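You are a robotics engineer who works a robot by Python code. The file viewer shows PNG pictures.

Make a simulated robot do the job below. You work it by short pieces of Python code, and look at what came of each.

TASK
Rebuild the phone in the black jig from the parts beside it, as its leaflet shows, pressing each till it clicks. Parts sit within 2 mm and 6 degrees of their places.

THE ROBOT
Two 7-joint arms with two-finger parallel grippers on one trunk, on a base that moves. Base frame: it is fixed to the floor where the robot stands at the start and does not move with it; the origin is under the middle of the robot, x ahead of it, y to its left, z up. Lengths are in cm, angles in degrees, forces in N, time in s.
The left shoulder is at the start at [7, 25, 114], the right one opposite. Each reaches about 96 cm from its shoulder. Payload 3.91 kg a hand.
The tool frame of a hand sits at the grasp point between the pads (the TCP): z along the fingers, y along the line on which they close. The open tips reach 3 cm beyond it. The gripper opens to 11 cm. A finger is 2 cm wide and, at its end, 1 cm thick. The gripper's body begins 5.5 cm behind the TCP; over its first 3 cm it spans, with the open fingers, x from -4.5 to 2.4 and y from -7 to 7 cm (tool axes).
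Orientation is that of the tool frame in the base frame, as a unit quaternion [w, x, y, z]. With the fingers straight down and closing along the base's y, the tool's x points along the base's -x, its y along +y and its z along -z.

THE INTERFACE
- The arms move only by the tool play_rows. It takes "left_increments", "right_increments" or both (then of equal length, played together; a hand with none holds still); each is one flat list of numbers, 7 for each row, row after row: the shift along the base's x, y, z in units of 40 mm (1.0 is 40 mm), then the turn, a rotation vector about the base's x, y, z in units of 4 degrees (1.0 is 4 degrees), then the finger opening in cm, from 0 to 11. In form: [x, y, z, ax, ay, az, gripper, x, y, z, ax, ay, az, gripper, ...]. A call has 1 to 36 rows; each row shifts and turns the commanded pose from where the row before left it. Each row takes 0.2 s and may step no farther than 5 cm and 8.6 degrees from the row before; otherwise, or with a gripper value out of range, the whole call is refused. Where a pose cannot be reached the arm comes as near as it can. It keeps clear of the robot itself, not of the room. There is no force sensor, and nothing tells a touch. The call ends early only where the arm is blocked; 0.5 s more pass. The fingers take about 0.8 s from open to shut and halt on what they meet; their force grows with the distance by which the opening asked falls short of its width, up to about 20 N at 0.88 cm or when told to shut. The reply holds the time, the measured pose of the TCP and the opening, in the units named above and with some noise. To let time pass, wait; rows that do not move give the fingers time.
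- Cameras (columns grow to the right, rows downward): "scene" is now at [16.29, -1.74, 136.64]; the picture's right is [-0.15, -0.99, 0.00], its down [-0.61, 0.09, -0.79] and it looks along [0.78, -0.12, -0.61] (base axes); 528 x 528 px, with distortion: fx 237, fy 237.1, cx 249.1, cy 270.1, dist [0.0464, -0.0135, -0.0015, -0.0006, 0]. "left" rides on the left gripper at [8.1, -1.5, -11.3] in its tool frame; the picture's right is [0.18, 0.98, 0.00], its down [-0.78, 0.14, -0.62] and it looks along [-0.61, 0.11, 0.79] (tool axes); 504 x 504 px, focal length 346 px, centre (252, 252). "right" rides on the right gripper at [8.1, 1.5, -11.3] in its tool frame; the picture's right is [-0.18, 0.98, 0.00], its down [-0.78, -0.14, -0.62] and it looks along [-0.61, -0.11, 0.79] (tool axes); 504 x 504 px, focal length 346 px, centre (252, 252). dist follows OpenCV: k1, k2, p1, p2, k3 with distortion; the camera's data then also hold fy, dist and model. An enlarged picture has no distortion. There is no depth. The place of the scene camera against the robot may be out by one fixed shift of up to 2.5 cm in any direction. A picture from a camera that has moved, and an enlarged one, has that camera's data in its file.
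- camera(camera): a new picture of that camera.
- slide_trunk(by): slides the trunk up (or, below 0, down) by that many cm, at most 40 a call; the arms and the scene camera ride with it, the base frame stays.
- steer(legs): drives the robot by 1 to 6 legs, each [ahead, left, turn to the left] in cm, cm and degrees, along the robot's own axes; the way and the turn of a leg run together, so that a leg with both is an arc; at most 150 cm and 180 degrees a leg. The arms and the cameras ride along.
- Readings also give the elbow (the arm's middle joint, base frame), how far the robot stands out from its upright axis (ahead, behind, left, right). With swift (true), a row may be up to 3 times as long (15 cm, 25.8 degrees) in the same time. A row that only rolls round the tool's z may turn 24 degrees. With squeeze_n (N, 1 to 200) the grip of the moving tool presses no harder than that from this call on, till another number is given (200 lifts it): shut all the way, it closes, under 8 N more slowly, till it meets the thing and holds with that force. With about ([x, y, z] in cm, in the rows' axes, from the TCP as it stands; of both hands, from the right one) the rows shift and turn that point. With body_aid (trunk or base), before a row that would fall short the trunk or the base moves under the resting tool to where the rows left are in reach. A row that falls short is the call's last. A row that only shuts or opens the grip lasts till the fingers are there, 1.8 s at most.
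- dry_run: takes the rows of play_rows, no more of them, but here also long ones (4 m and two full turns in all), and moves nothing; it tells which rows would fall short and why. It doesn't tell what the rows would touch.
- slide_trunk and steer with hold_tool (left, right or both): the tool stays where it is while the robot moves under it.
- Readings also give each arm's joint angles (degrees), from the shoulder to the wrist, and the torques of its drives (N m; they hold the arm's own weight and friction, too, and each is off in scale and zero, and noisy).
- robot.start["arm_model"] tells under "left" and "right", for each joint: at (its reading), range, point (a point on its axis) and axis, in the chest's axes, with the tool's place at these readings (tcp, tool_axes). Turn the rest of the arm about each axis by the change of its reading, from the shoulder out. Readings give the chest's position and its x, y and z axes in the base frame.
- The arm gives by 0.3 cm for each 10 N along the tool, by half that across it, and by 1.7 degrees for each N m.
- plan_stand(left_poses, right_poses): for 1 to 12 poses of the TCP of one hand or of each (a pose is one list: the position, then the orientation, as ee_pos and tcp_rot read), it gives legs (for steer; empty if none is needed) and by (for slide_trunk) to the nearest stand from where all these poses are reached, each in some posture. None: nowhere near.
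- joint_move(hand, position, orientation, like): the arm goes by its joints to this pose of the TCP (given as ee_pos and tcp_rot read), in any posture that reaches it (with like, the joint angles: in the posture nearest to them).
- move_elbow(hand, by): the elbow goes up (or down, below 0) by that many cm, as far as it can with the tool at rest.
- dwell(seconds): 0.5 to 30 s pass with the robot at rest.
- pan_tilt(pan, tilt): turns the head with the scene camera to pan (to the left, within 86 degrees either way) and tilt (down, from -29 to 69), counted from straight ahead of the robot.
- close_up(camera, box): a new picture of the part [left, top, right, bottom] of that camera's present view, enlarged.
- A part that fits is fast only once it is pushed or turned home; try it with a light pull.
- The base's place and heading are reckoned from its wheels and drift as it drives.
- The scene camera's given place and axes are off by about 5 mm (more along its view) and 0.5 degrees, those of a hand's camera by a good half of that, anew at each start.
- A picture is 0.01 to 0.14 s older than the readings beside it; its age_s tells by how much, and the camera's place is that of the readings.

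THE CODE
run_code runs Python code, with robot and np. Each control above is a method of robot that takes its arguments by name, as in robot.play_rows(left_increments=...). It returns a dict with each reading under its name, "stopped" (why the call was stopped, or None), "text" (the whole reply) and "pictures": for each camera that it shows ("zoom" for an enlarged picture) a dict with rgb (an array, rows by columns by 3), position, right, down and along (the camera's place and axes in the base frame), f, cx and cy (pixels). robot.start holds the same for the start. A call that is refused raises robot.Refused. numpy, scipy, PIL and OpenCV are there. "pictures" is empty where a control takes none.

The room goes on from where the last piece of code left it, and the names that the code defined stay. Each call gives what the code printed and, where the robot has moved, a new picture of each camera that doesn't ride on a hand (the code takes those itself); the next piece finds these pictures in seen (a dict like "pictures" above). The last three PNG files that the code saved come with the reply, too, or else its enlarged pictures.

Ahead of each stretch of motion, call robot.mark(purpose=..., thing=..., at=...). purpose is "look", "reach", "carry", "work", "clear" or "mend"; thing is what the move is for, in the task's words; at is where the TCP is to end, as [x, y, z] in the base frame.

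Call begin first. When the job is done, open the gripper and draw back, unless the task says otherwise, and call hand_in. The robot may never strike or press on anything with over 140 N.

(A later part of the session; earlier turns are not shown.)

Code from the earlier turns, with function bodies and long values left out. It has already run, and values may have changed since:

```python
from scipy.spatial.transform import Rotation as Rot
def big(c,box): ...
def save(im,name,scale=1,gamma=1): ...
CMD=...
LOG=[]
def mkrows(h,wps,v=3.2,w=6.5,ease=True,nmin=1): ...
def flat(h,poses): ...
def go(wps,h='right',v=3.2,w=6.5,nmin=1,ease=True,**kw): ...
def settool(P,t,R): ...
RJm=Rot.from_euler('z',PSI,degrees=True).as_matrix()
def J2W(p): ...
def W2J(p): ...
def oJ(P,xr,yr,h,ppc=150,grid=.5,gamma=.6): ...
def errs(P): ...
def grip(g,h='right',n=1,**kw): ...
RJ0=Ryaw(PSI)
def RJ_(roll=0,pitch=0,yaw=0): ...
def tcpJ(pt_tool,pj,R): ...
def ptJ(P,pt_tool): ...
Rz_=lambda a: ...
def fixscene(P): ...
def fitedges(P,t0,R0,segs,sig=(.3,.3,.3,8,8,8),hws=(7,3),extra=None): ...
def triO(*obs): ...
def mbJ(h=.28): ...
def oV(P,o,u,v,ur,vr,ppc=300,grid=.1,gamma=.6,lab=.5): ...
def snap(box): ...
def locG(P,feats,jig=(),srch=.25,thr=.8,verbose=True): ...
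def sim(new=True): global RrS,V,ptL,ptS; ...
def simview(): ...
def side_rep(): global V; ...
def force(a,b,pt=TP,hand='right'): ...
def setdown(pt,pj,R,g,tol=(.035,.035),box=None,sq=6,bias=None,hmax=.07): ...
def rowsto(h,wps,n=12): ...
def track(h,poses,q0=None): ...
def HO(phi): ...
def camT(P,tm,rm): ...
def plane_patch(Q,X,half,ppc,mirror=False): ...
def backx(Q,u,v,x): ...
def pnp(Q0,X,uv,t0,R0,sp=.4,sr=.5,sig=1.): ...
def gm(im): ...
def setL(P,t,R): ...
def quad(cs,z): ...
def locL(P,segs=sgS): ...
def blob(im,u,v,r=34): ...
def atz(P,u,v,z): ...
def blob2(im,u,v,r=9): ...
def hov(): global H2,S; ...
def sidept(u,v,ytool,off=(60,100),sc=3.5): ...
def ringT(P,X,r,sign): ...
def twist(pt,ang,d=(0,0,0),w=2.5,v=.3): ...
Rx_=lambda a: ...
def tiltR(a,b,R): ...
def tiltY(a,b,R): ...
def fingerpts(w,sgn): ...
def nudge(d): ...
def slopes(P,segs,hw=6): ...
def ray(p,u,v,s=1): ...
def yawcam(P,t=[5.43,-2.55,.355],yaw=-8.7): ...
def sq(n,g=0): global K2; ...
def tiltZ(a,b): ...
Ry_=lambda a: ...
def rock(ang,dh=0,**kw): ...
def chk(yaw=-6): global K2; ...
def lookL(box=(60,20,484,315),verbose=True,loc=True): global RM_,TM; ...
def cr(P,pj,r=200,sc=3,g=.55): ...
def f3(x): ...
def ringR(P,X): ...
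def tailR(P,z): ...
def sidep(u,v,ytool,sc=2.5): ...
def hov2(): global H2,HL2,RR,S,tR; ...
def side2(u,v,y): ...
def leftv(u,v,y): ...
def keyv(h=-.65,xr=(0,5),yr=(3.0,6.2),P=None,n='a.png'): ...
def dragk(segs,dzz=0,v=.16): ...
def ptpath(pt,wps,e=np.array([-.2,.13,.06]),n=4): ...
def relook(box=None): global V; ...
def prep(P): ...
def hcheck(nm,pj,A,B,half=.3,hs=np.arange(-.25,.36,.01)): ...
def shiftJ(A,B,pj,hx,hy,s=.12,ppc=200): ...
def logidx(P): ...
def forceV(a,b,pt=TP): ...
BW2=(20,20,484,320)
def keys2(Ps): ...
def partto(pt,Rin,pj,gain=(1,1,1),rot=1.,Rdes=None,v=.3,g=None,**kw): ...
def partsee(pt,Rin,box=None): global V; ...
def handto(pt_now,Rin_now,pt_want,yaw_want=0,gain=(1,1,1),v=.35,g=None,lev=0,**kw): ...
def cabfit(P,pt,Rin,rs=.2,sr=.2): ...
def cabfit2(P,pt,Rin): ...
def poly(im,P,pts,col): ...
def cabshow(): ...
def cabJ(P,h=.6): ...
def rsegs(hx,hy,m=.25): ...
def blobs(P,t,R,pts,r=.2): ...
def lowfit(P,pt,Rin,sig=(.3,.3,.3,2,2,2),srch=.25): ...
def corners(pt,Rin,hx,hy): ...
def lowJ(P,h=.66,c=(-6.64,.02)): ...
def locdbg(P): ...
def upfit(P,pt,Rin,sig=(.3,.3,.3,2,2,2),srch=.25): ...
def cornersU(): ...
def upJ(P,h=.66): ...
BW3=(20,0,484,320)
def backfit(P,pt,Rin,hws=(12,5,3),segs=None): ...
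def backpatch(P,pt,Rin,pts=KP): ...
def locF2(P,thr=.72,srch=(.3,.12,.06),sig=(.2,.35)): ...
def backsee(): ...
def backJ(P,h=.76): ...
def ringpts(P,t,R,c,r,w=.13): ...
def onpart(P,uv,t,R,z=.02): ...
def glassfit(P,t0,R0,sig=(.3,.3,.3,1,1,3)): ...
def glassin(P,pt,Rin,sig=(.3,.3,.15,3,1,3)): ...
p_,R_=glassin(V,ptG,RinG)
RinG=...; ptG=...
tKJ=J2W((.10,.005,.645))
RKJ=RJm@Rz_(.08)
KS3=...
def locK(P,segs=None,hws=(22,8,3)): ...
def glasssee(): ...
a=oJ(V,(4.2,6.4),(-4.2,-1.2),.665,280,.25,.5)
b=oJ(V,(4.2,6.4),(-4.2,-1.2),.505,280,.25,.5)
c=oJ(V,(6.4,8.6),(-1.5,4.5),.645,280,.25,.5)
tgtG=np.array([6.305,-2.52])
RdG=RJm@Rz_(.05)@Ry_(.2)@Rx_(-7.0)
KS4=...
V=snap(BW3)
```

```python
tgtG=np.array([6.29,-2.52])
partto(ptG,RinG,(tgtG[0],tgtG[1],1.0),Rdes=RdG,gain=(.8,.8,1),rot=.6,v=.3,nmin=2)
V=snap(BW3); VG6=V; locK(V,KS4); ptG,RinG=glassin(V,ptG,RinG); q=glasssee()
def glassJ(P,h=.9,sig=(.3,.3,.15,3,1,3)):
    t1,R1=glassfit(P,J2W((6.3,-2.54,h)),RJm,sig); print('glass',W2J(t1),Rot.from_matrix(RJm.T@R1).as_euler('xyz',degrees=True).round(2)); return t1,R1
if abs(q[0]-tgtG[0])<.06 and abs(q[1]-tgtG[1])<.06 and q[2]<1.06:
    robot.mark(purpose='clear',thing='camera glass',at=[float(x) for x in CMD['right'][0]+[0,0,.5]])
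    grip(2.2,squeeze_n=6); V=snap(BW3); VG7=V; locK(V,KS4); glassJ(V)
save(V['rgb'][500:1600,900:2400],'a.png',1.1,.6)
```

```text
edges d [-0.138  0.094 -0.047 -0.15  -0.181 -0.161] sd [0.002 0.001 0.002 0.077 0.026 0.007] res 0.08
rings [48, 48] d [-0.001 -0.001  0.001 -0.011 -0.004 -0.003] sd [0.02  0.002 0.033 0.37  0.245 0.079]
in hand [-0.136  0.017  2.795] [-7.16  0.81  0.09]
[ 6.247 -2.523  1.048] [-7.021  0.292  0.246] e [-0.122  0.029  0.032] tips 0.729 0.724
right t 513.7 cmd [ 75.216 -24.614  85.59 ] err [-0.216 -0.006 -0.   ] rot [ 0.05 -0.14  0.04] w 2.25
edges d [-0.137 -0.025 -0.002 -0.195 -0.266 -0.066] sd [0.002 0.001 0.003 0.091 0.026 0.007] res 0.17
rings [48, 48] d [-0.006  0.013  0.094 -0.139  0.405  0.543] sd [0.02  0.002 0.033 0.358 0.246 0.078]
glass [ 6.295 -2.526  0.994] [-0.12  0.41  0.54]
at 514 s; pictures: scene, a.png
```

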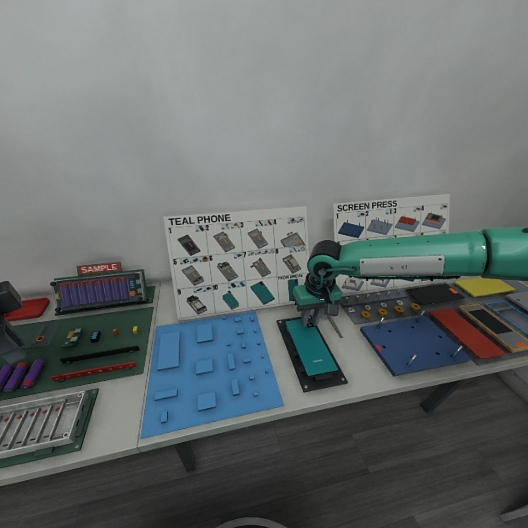

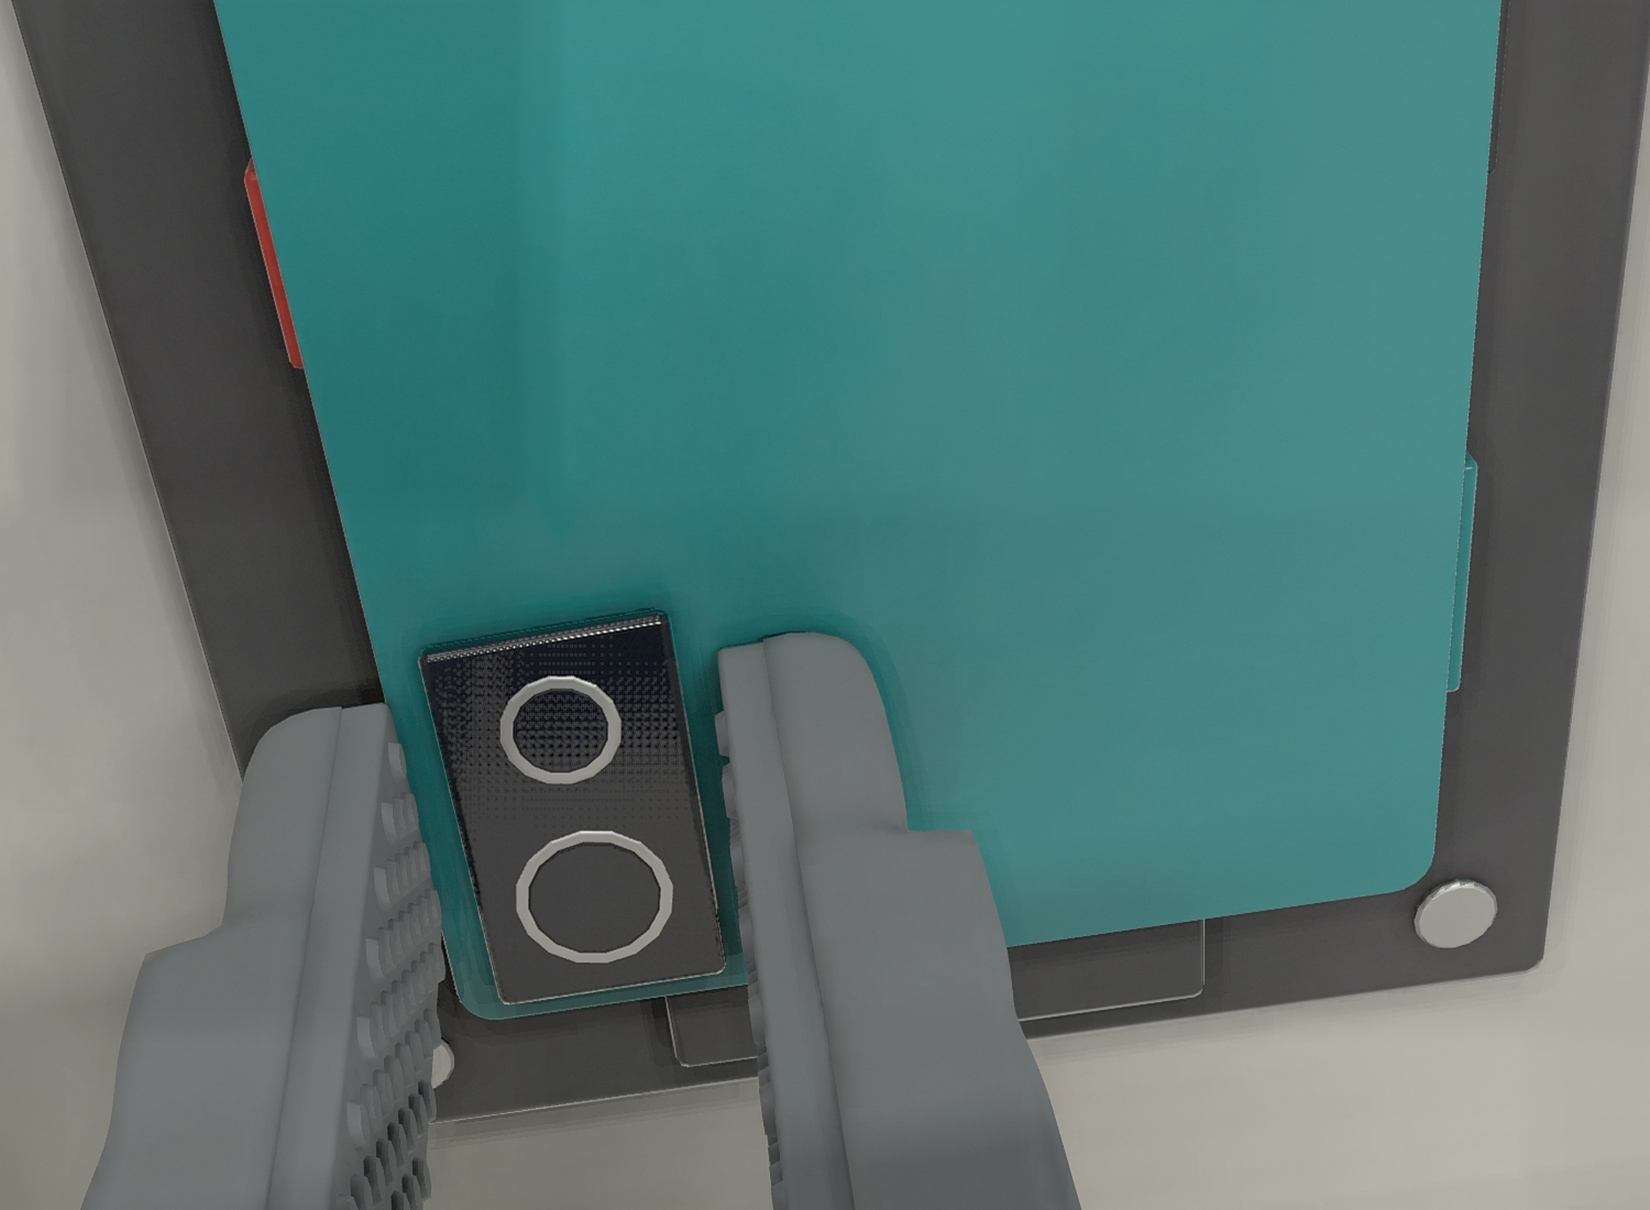

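```python
robot.mark(purpose='work',thing='camera glass',at=[float(x) for x in J2W((6.3,-2.5,3.92))])
p0=CMD['right'][0].copy(); R=CMD['right'][1]; tip=ptJ(V,[0,0,3.115]); print(tip)
up=p0+RJm@np.array([6.28-tip[0],-2.5-tip[1],1.35-tip[2]])
go([(p0+[0,0,.45],None,2.2),(up,None,2.2)],v=.6,quiet=True); grip(0,squeeze_n=20,quiet=True); i0=len(LOG)-1
V=snap(BW3); VG8=V; locK(V,KS4); tip=ptJ(V,[0,0,3.115]); print('tip',tip,'e',errs(V)[0])
print(shiftJ(VG7,VG8,(4.9,-2.54,.93),.15,.95))
go([(CMD['right'][0]+[0,0,.81-tip[2]-.75],None,None)],v=.28,quiet=True)
V=snap(BW3); VG9=V; locK(V,KS4); print('tip',ptJ(V,[0,0,3.115]),'e',errs(V)[0]); force(i0,len(LOG)-1)
print(shiftJ(VG7,VG9,(4.9,-2.54,.93),.15,.95))
save(V['rgb'][500:1600,900:2400],'a.png',1.1,.6)
```

```text
[ 6.169 -2.554  0.661]
edges d [-0.03  -0.053 -0.097  0.019 -0.286 -0.271] sd [0.002 0.001 0.002 0.069 0.028 0.008] res 0.08
tip [ 6.23  -2.459  1.322] e [-0.125  0.058 -0.063]
(np.float64(0.003), np.float64(0.004), 0.88)
edges d [-0.069  0.075 -0.061  0.067 -0.17  -0.223] sd [0.002 0.001 0.002 0.067 0.026 0.007] res 0.07
tip [ 6.193 -2.488  0.831] e [-0.167  0.037  0.708]
516.8 [-7.76 -1.07 -5.15  0.25 -0.2  -0.61  0.02] F [-2.3 -2.1 17.1] res [-0.04 -0.13  0.06  0.4  -0.08  0.01  0.02]
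(np.float64(-0.072), np.float64(0.029), 0.9)
at 517 s; pictures: scene, a.png
```

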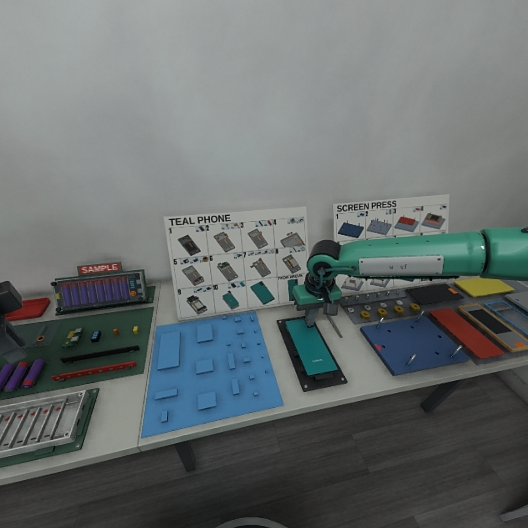

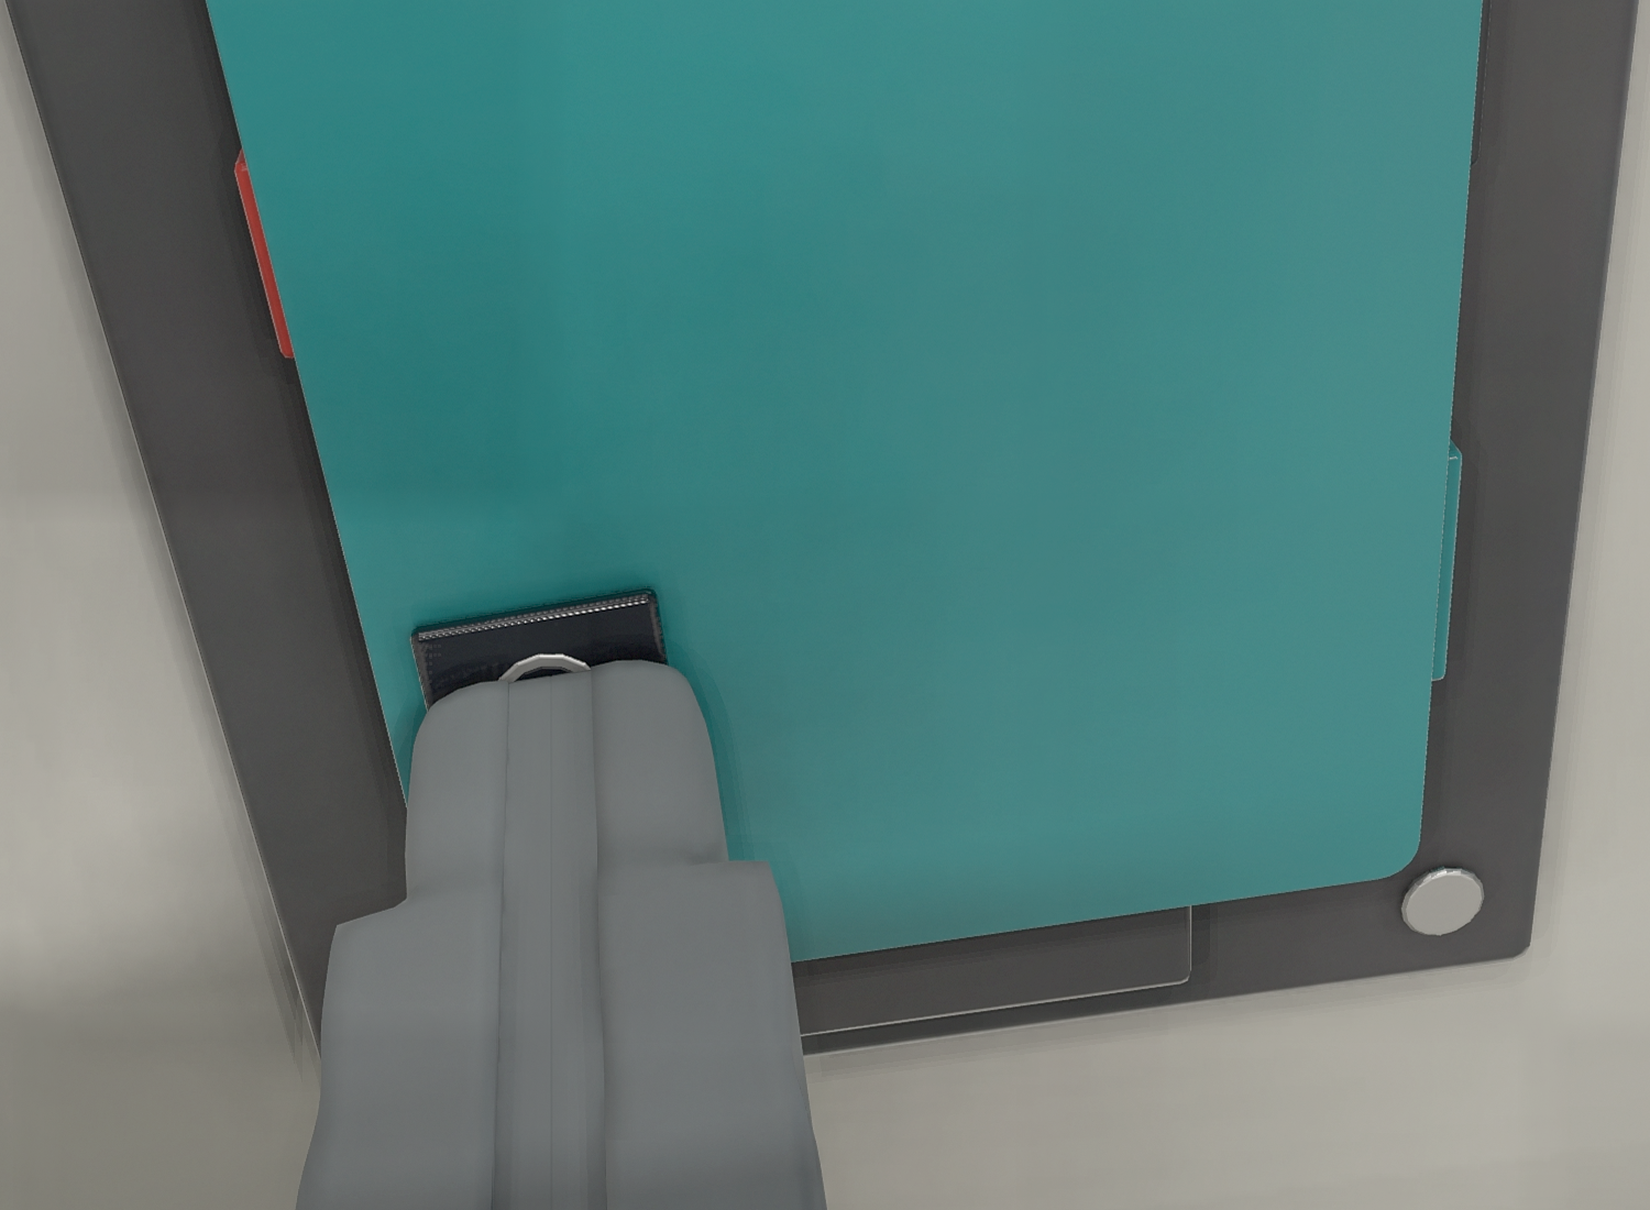

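```python
p0=CMD['right'][0].copy()
robot.mark(purpose='clear',thing='camera glass',at=[float(x) for x in p0+[0,0,3.0]])
go([(p0+[0,0,1.3],None,0),(p0+[0,0,3.0],None,4.0)],v=1.1,squeeze_n=20)
V=snap(BW3); VG10=V
KS5=[((8.1,1.4,0),(8.1,3.3,0)),((-.3,3.8,0),(4.2,3.8,0)),((6.7,3.8,0),(7.7,3.8,0)),((-.5,-3.8,0),(1.2,-3.8,0)),((3.0,-3.8,0),(7.5,-3.8,0))]
locK(V,KS5); t1,R1=glassJ(V,.85); print(shiftJ(VG9,VG10,(4.9,-2.54,.81),.15,.95), shiftJ(VG7,VG10,(6.3,-2.54,.93),1.3,.7))
save(V['rgb'][300:1600,900:2400],'a.png',1.1,.6); save(oJ(V,(4.2,8.6),(-4.2,-1.0),.81,250,.25,.5),'b.png')
```

```text
right t 518.1 cmd [ 75.325 -24.554  88.018] err [-0.255  0.074 -0.038] rot [-0.17 -0.26 -0.08] w 4.02
edges d [-0.076  0.024  0.004 -0.105 -0.201 -0.165] sd [0.003 0.002 0.003 0.13  0.03  0.007] res 0.09
rings [48, 48] d [-0.011  0.015  0.045 -0.39   0.526  0.529] sd [0.02  0.002 0.038 0.414 0.283 0.08 ]
glass [ 6.29  -2.524  0.895] [-0.36  0.55  0.53]
(np.float64(0.015), np.float64(-0.012), 0.79) (np.float64(-0.063), np.float64(0.009), 0.95)
at 518 s; pictures: scene, a.png, b.png
```

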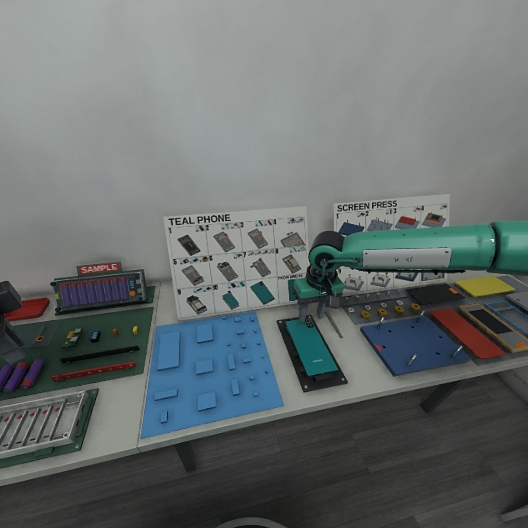

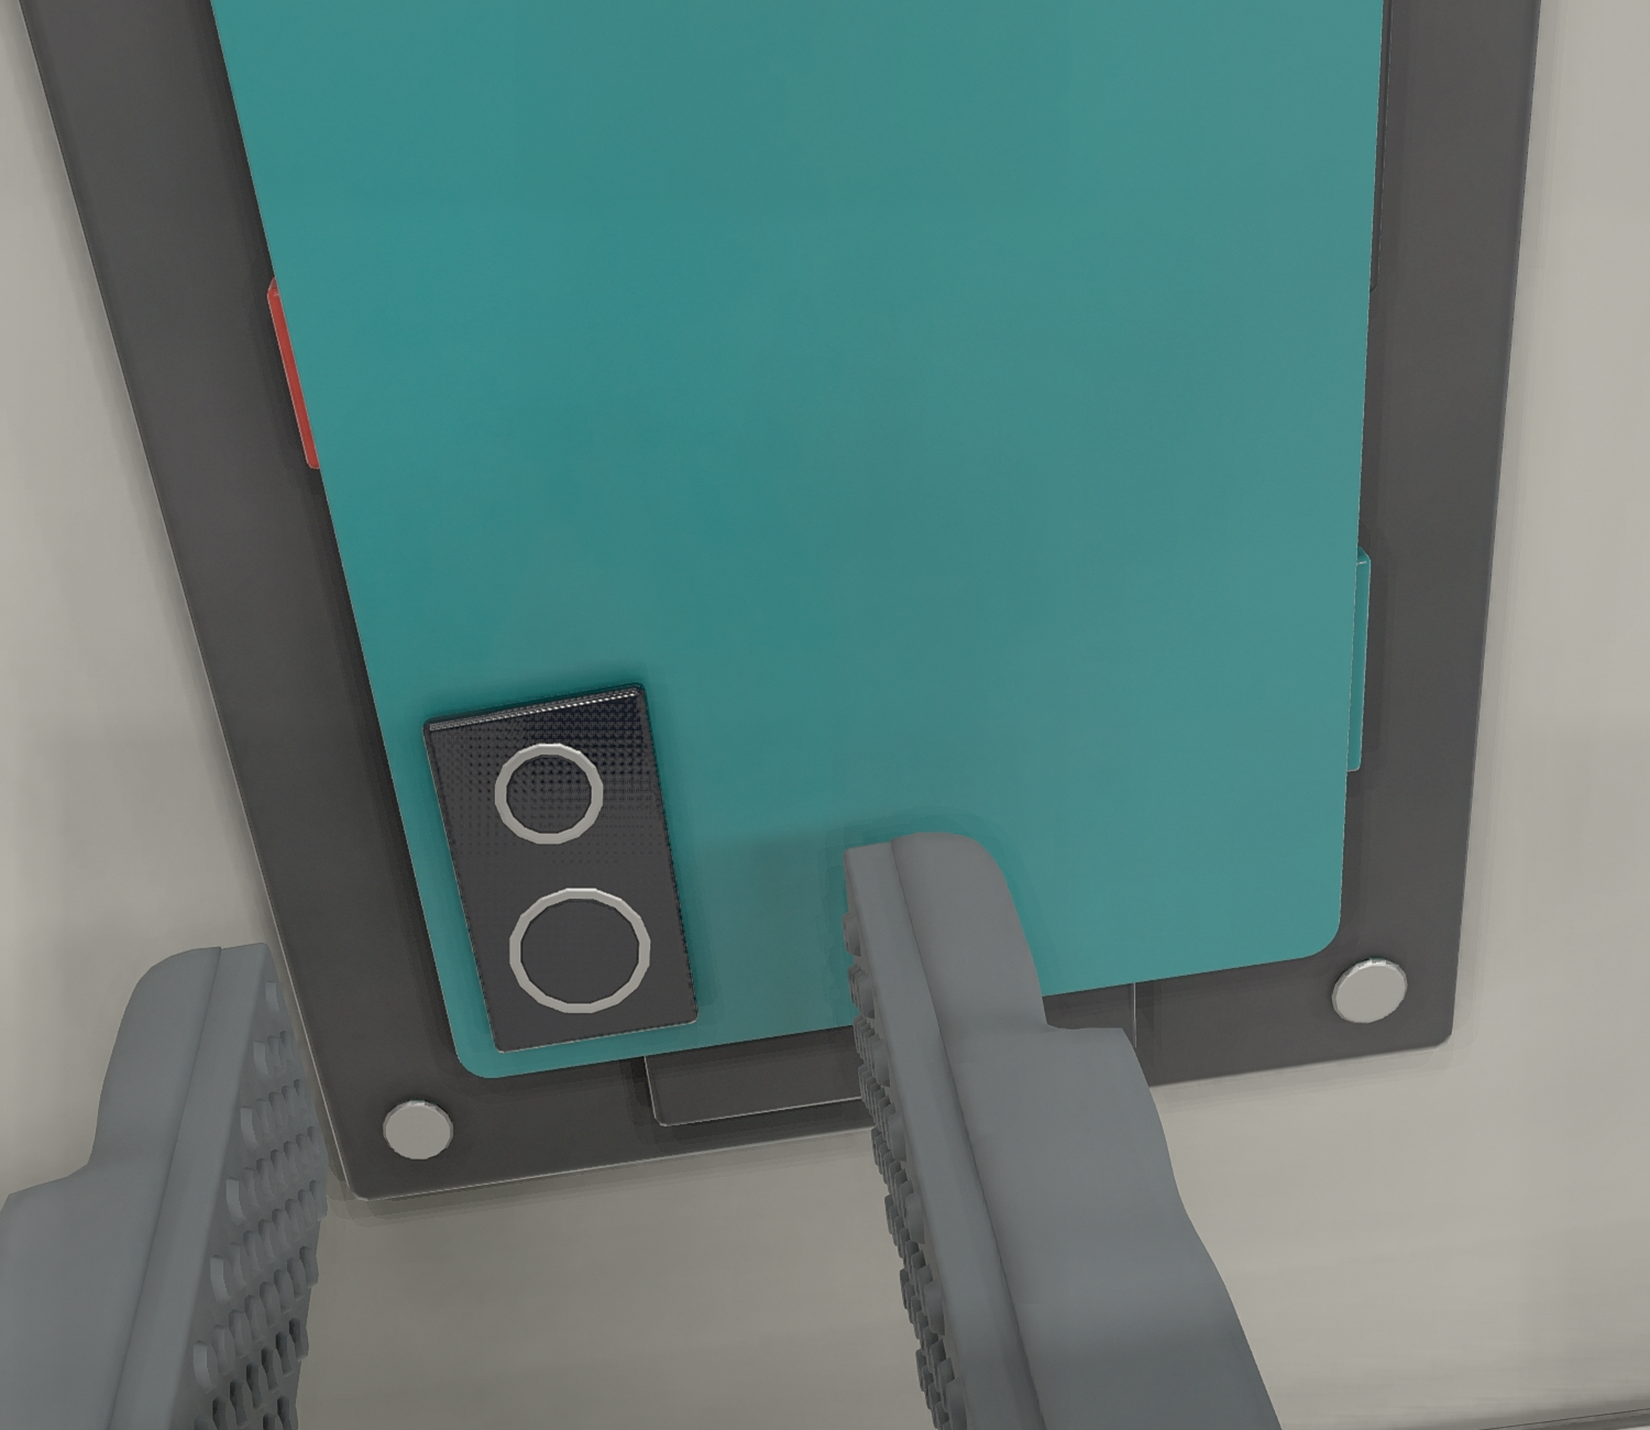

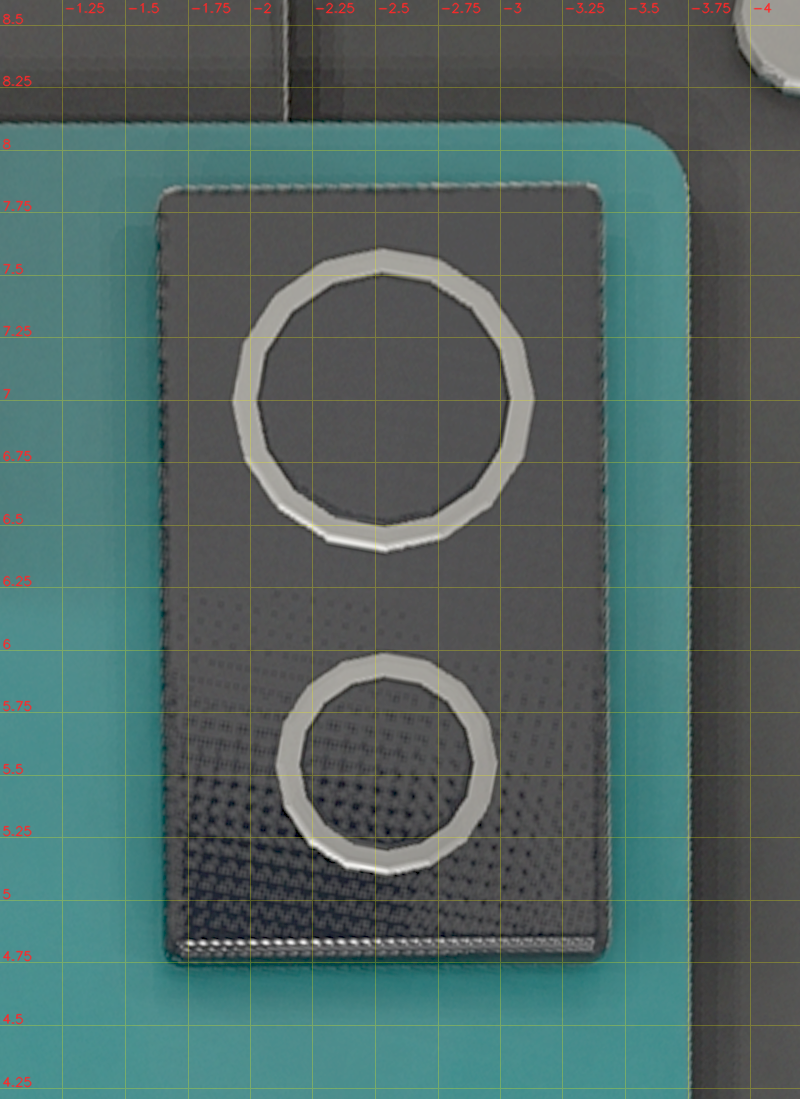

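```python
p0=CMD['right'][0].copy(); p=np.array([62.,-36,102.])
robot.mark(purpose='clear',thing='the finished phone',at=[float(x) for x in p])
wp=[(p0+[-1,-.8,4],None,6),(p,None,8)]
print(robot.dry_run(right_increments=flat('right',mkrows('right',wp)))['text'][:200])
go(wp)
S=fixscene(big('scene',[130,200,370,445])); save(S['rgb'],'a.png',1.25,.7)
S2=fixscene(big('scene',[262,305,362,405])); save(S2['rgb'],'b.png',2.6,.55)
```

```text
every row is in reach
right t 520.4 cmd [ 62. -36. 102.] err [-0.24  0.06 -0.19] rot [-0.17 -0.26 -0.08] w 7.95
at 520 s; pictures: scene, a.png, b.png
```

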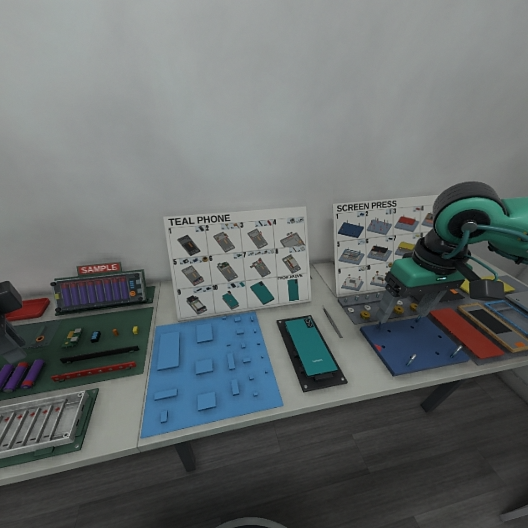

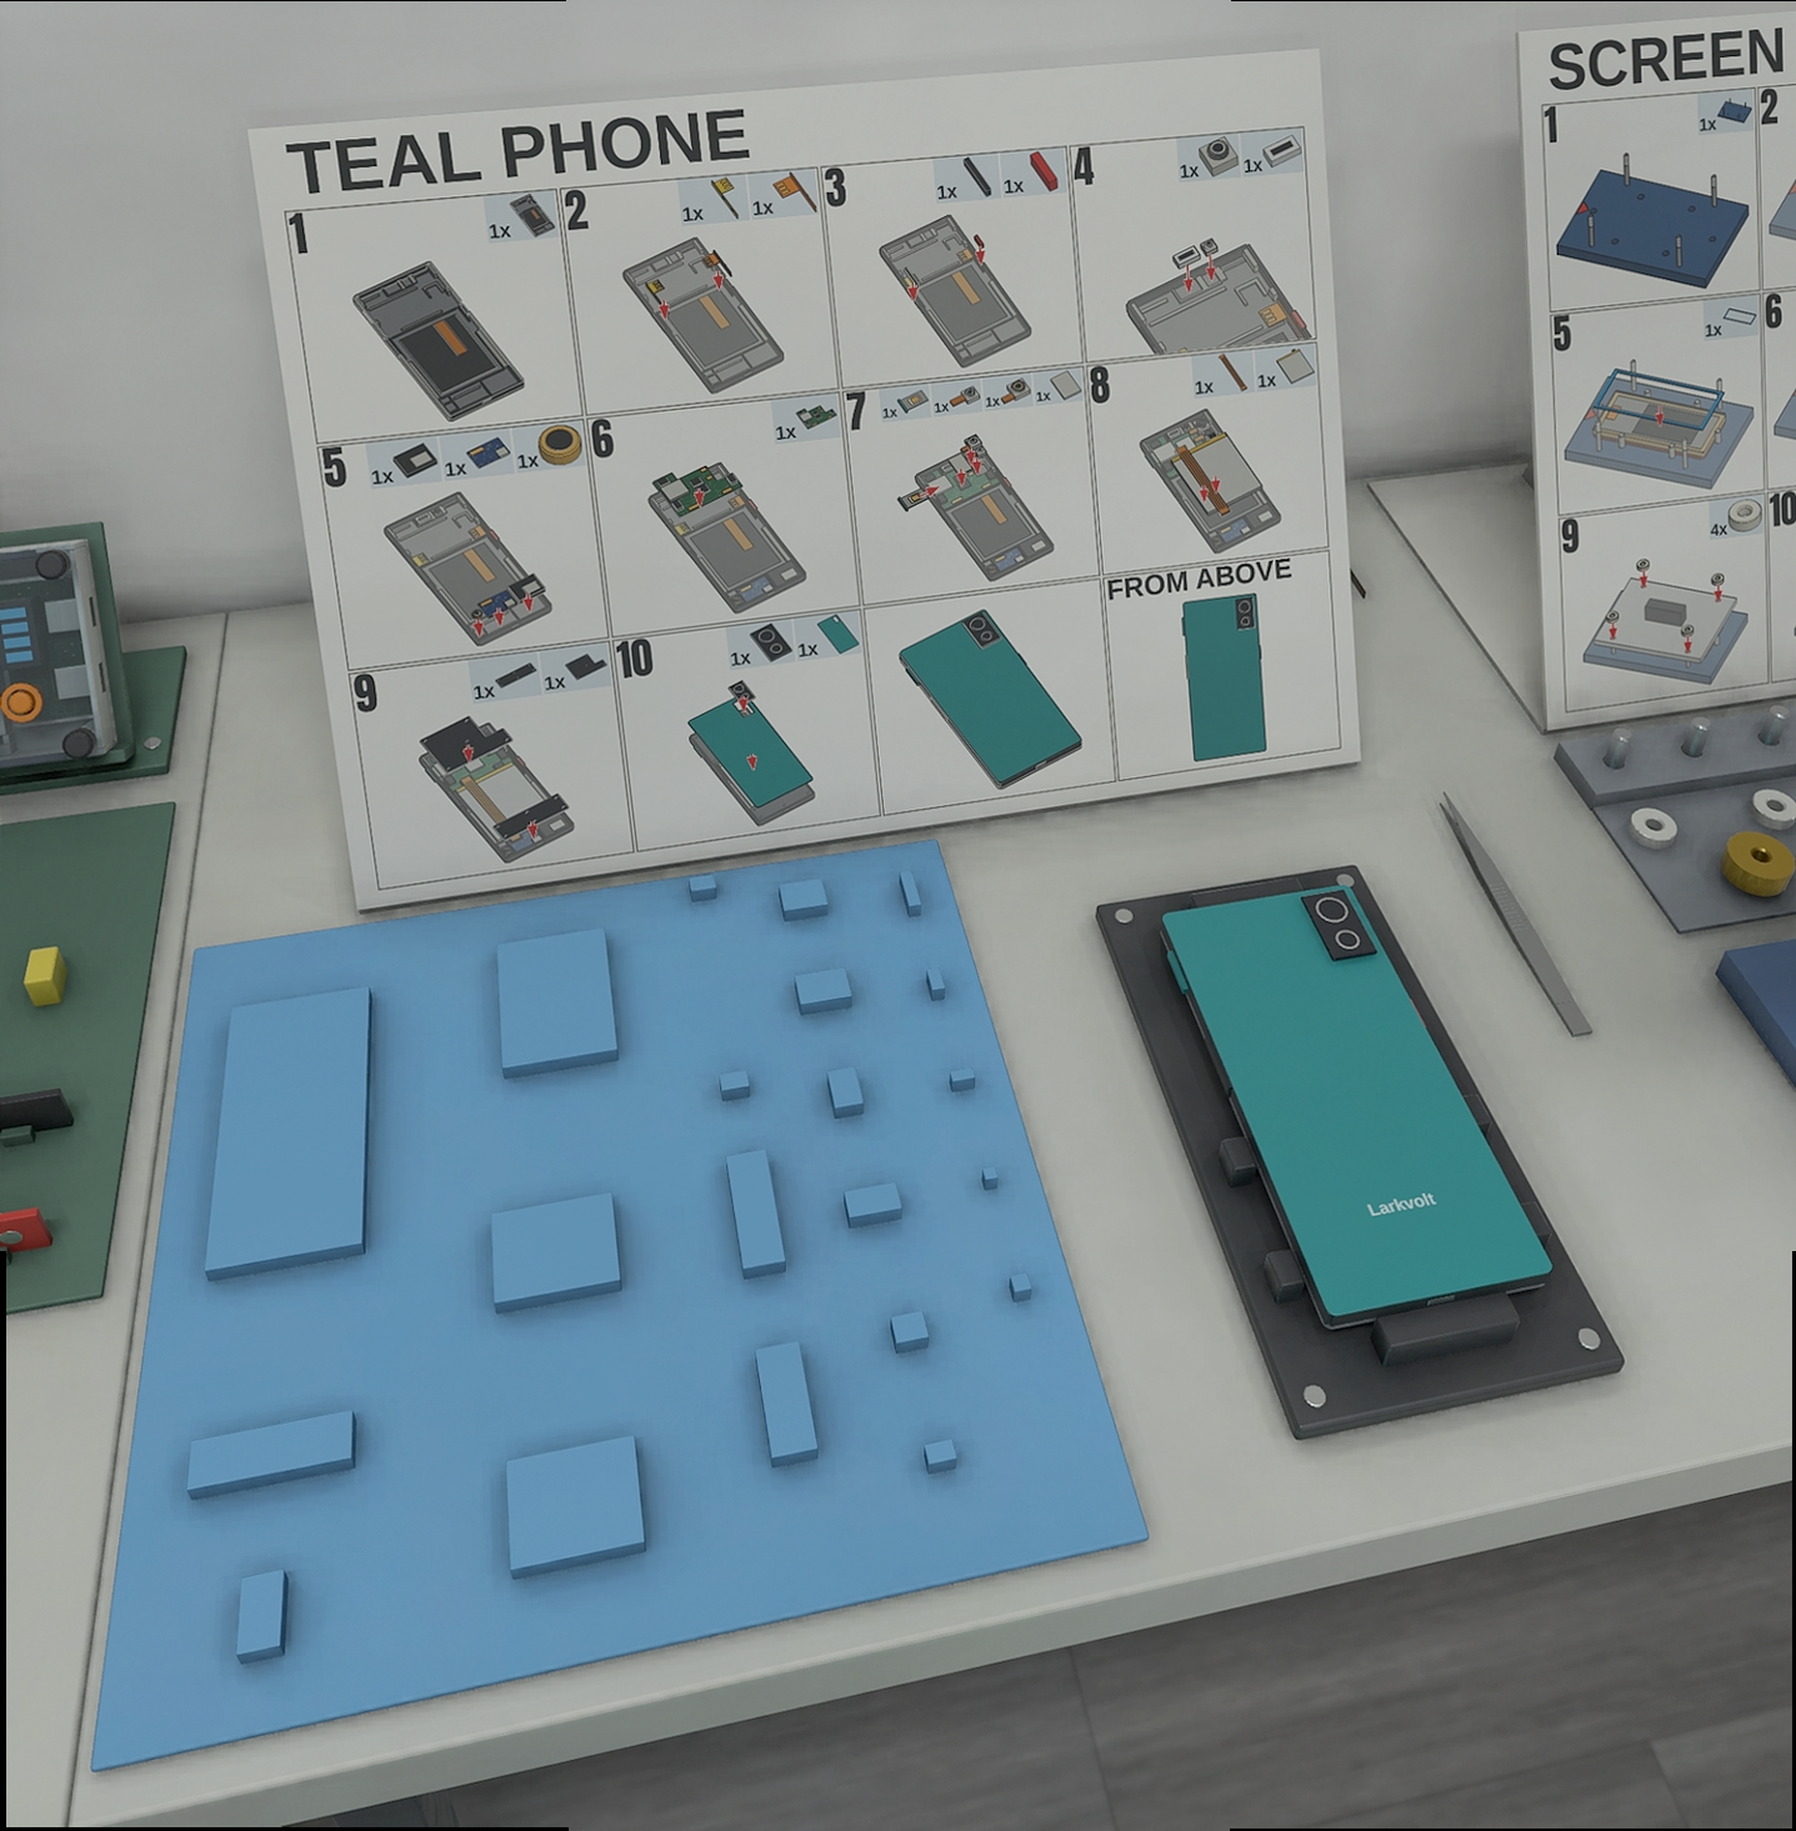

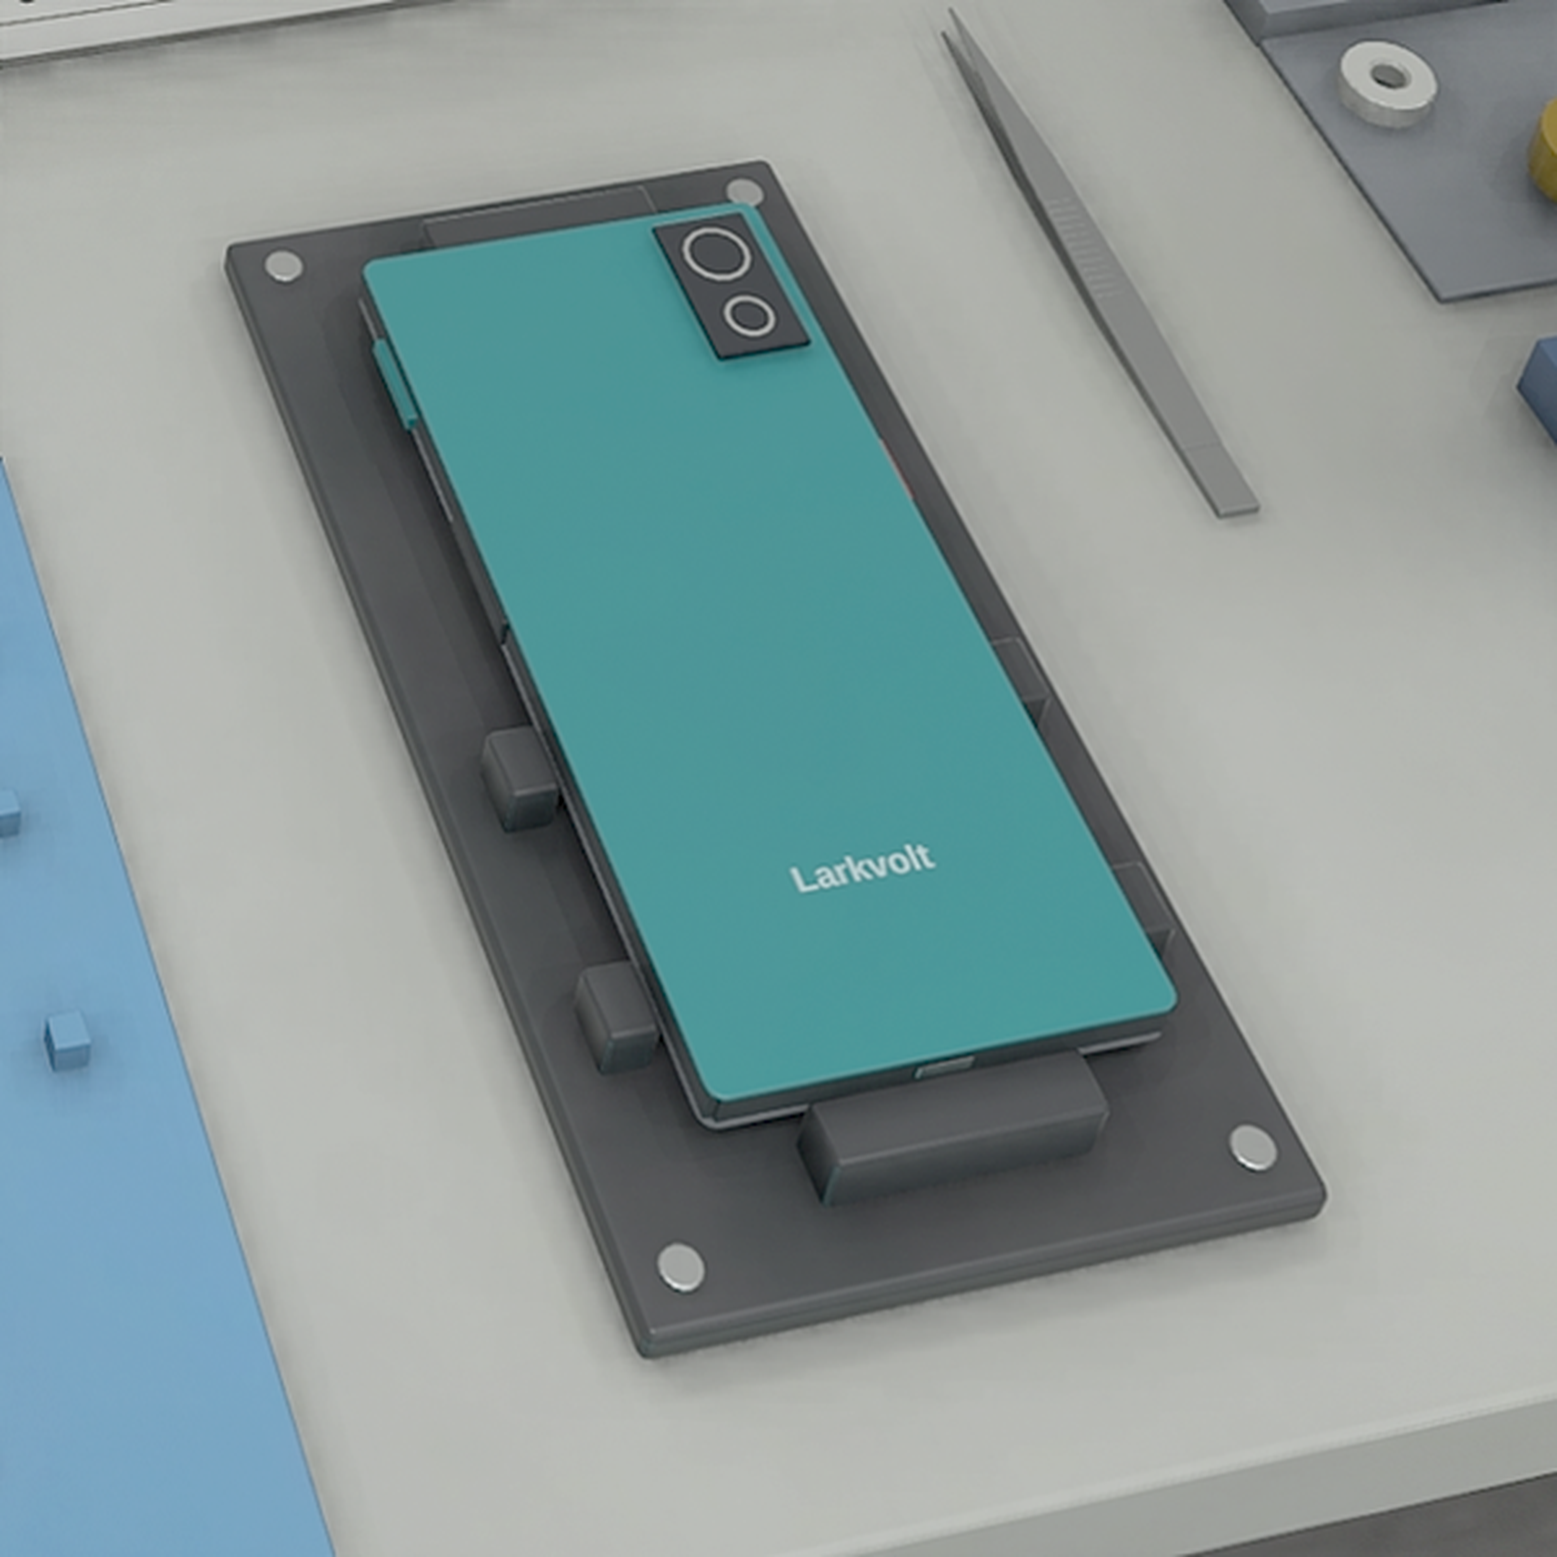

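Request:
hand_in()

```text
Handed in.
```

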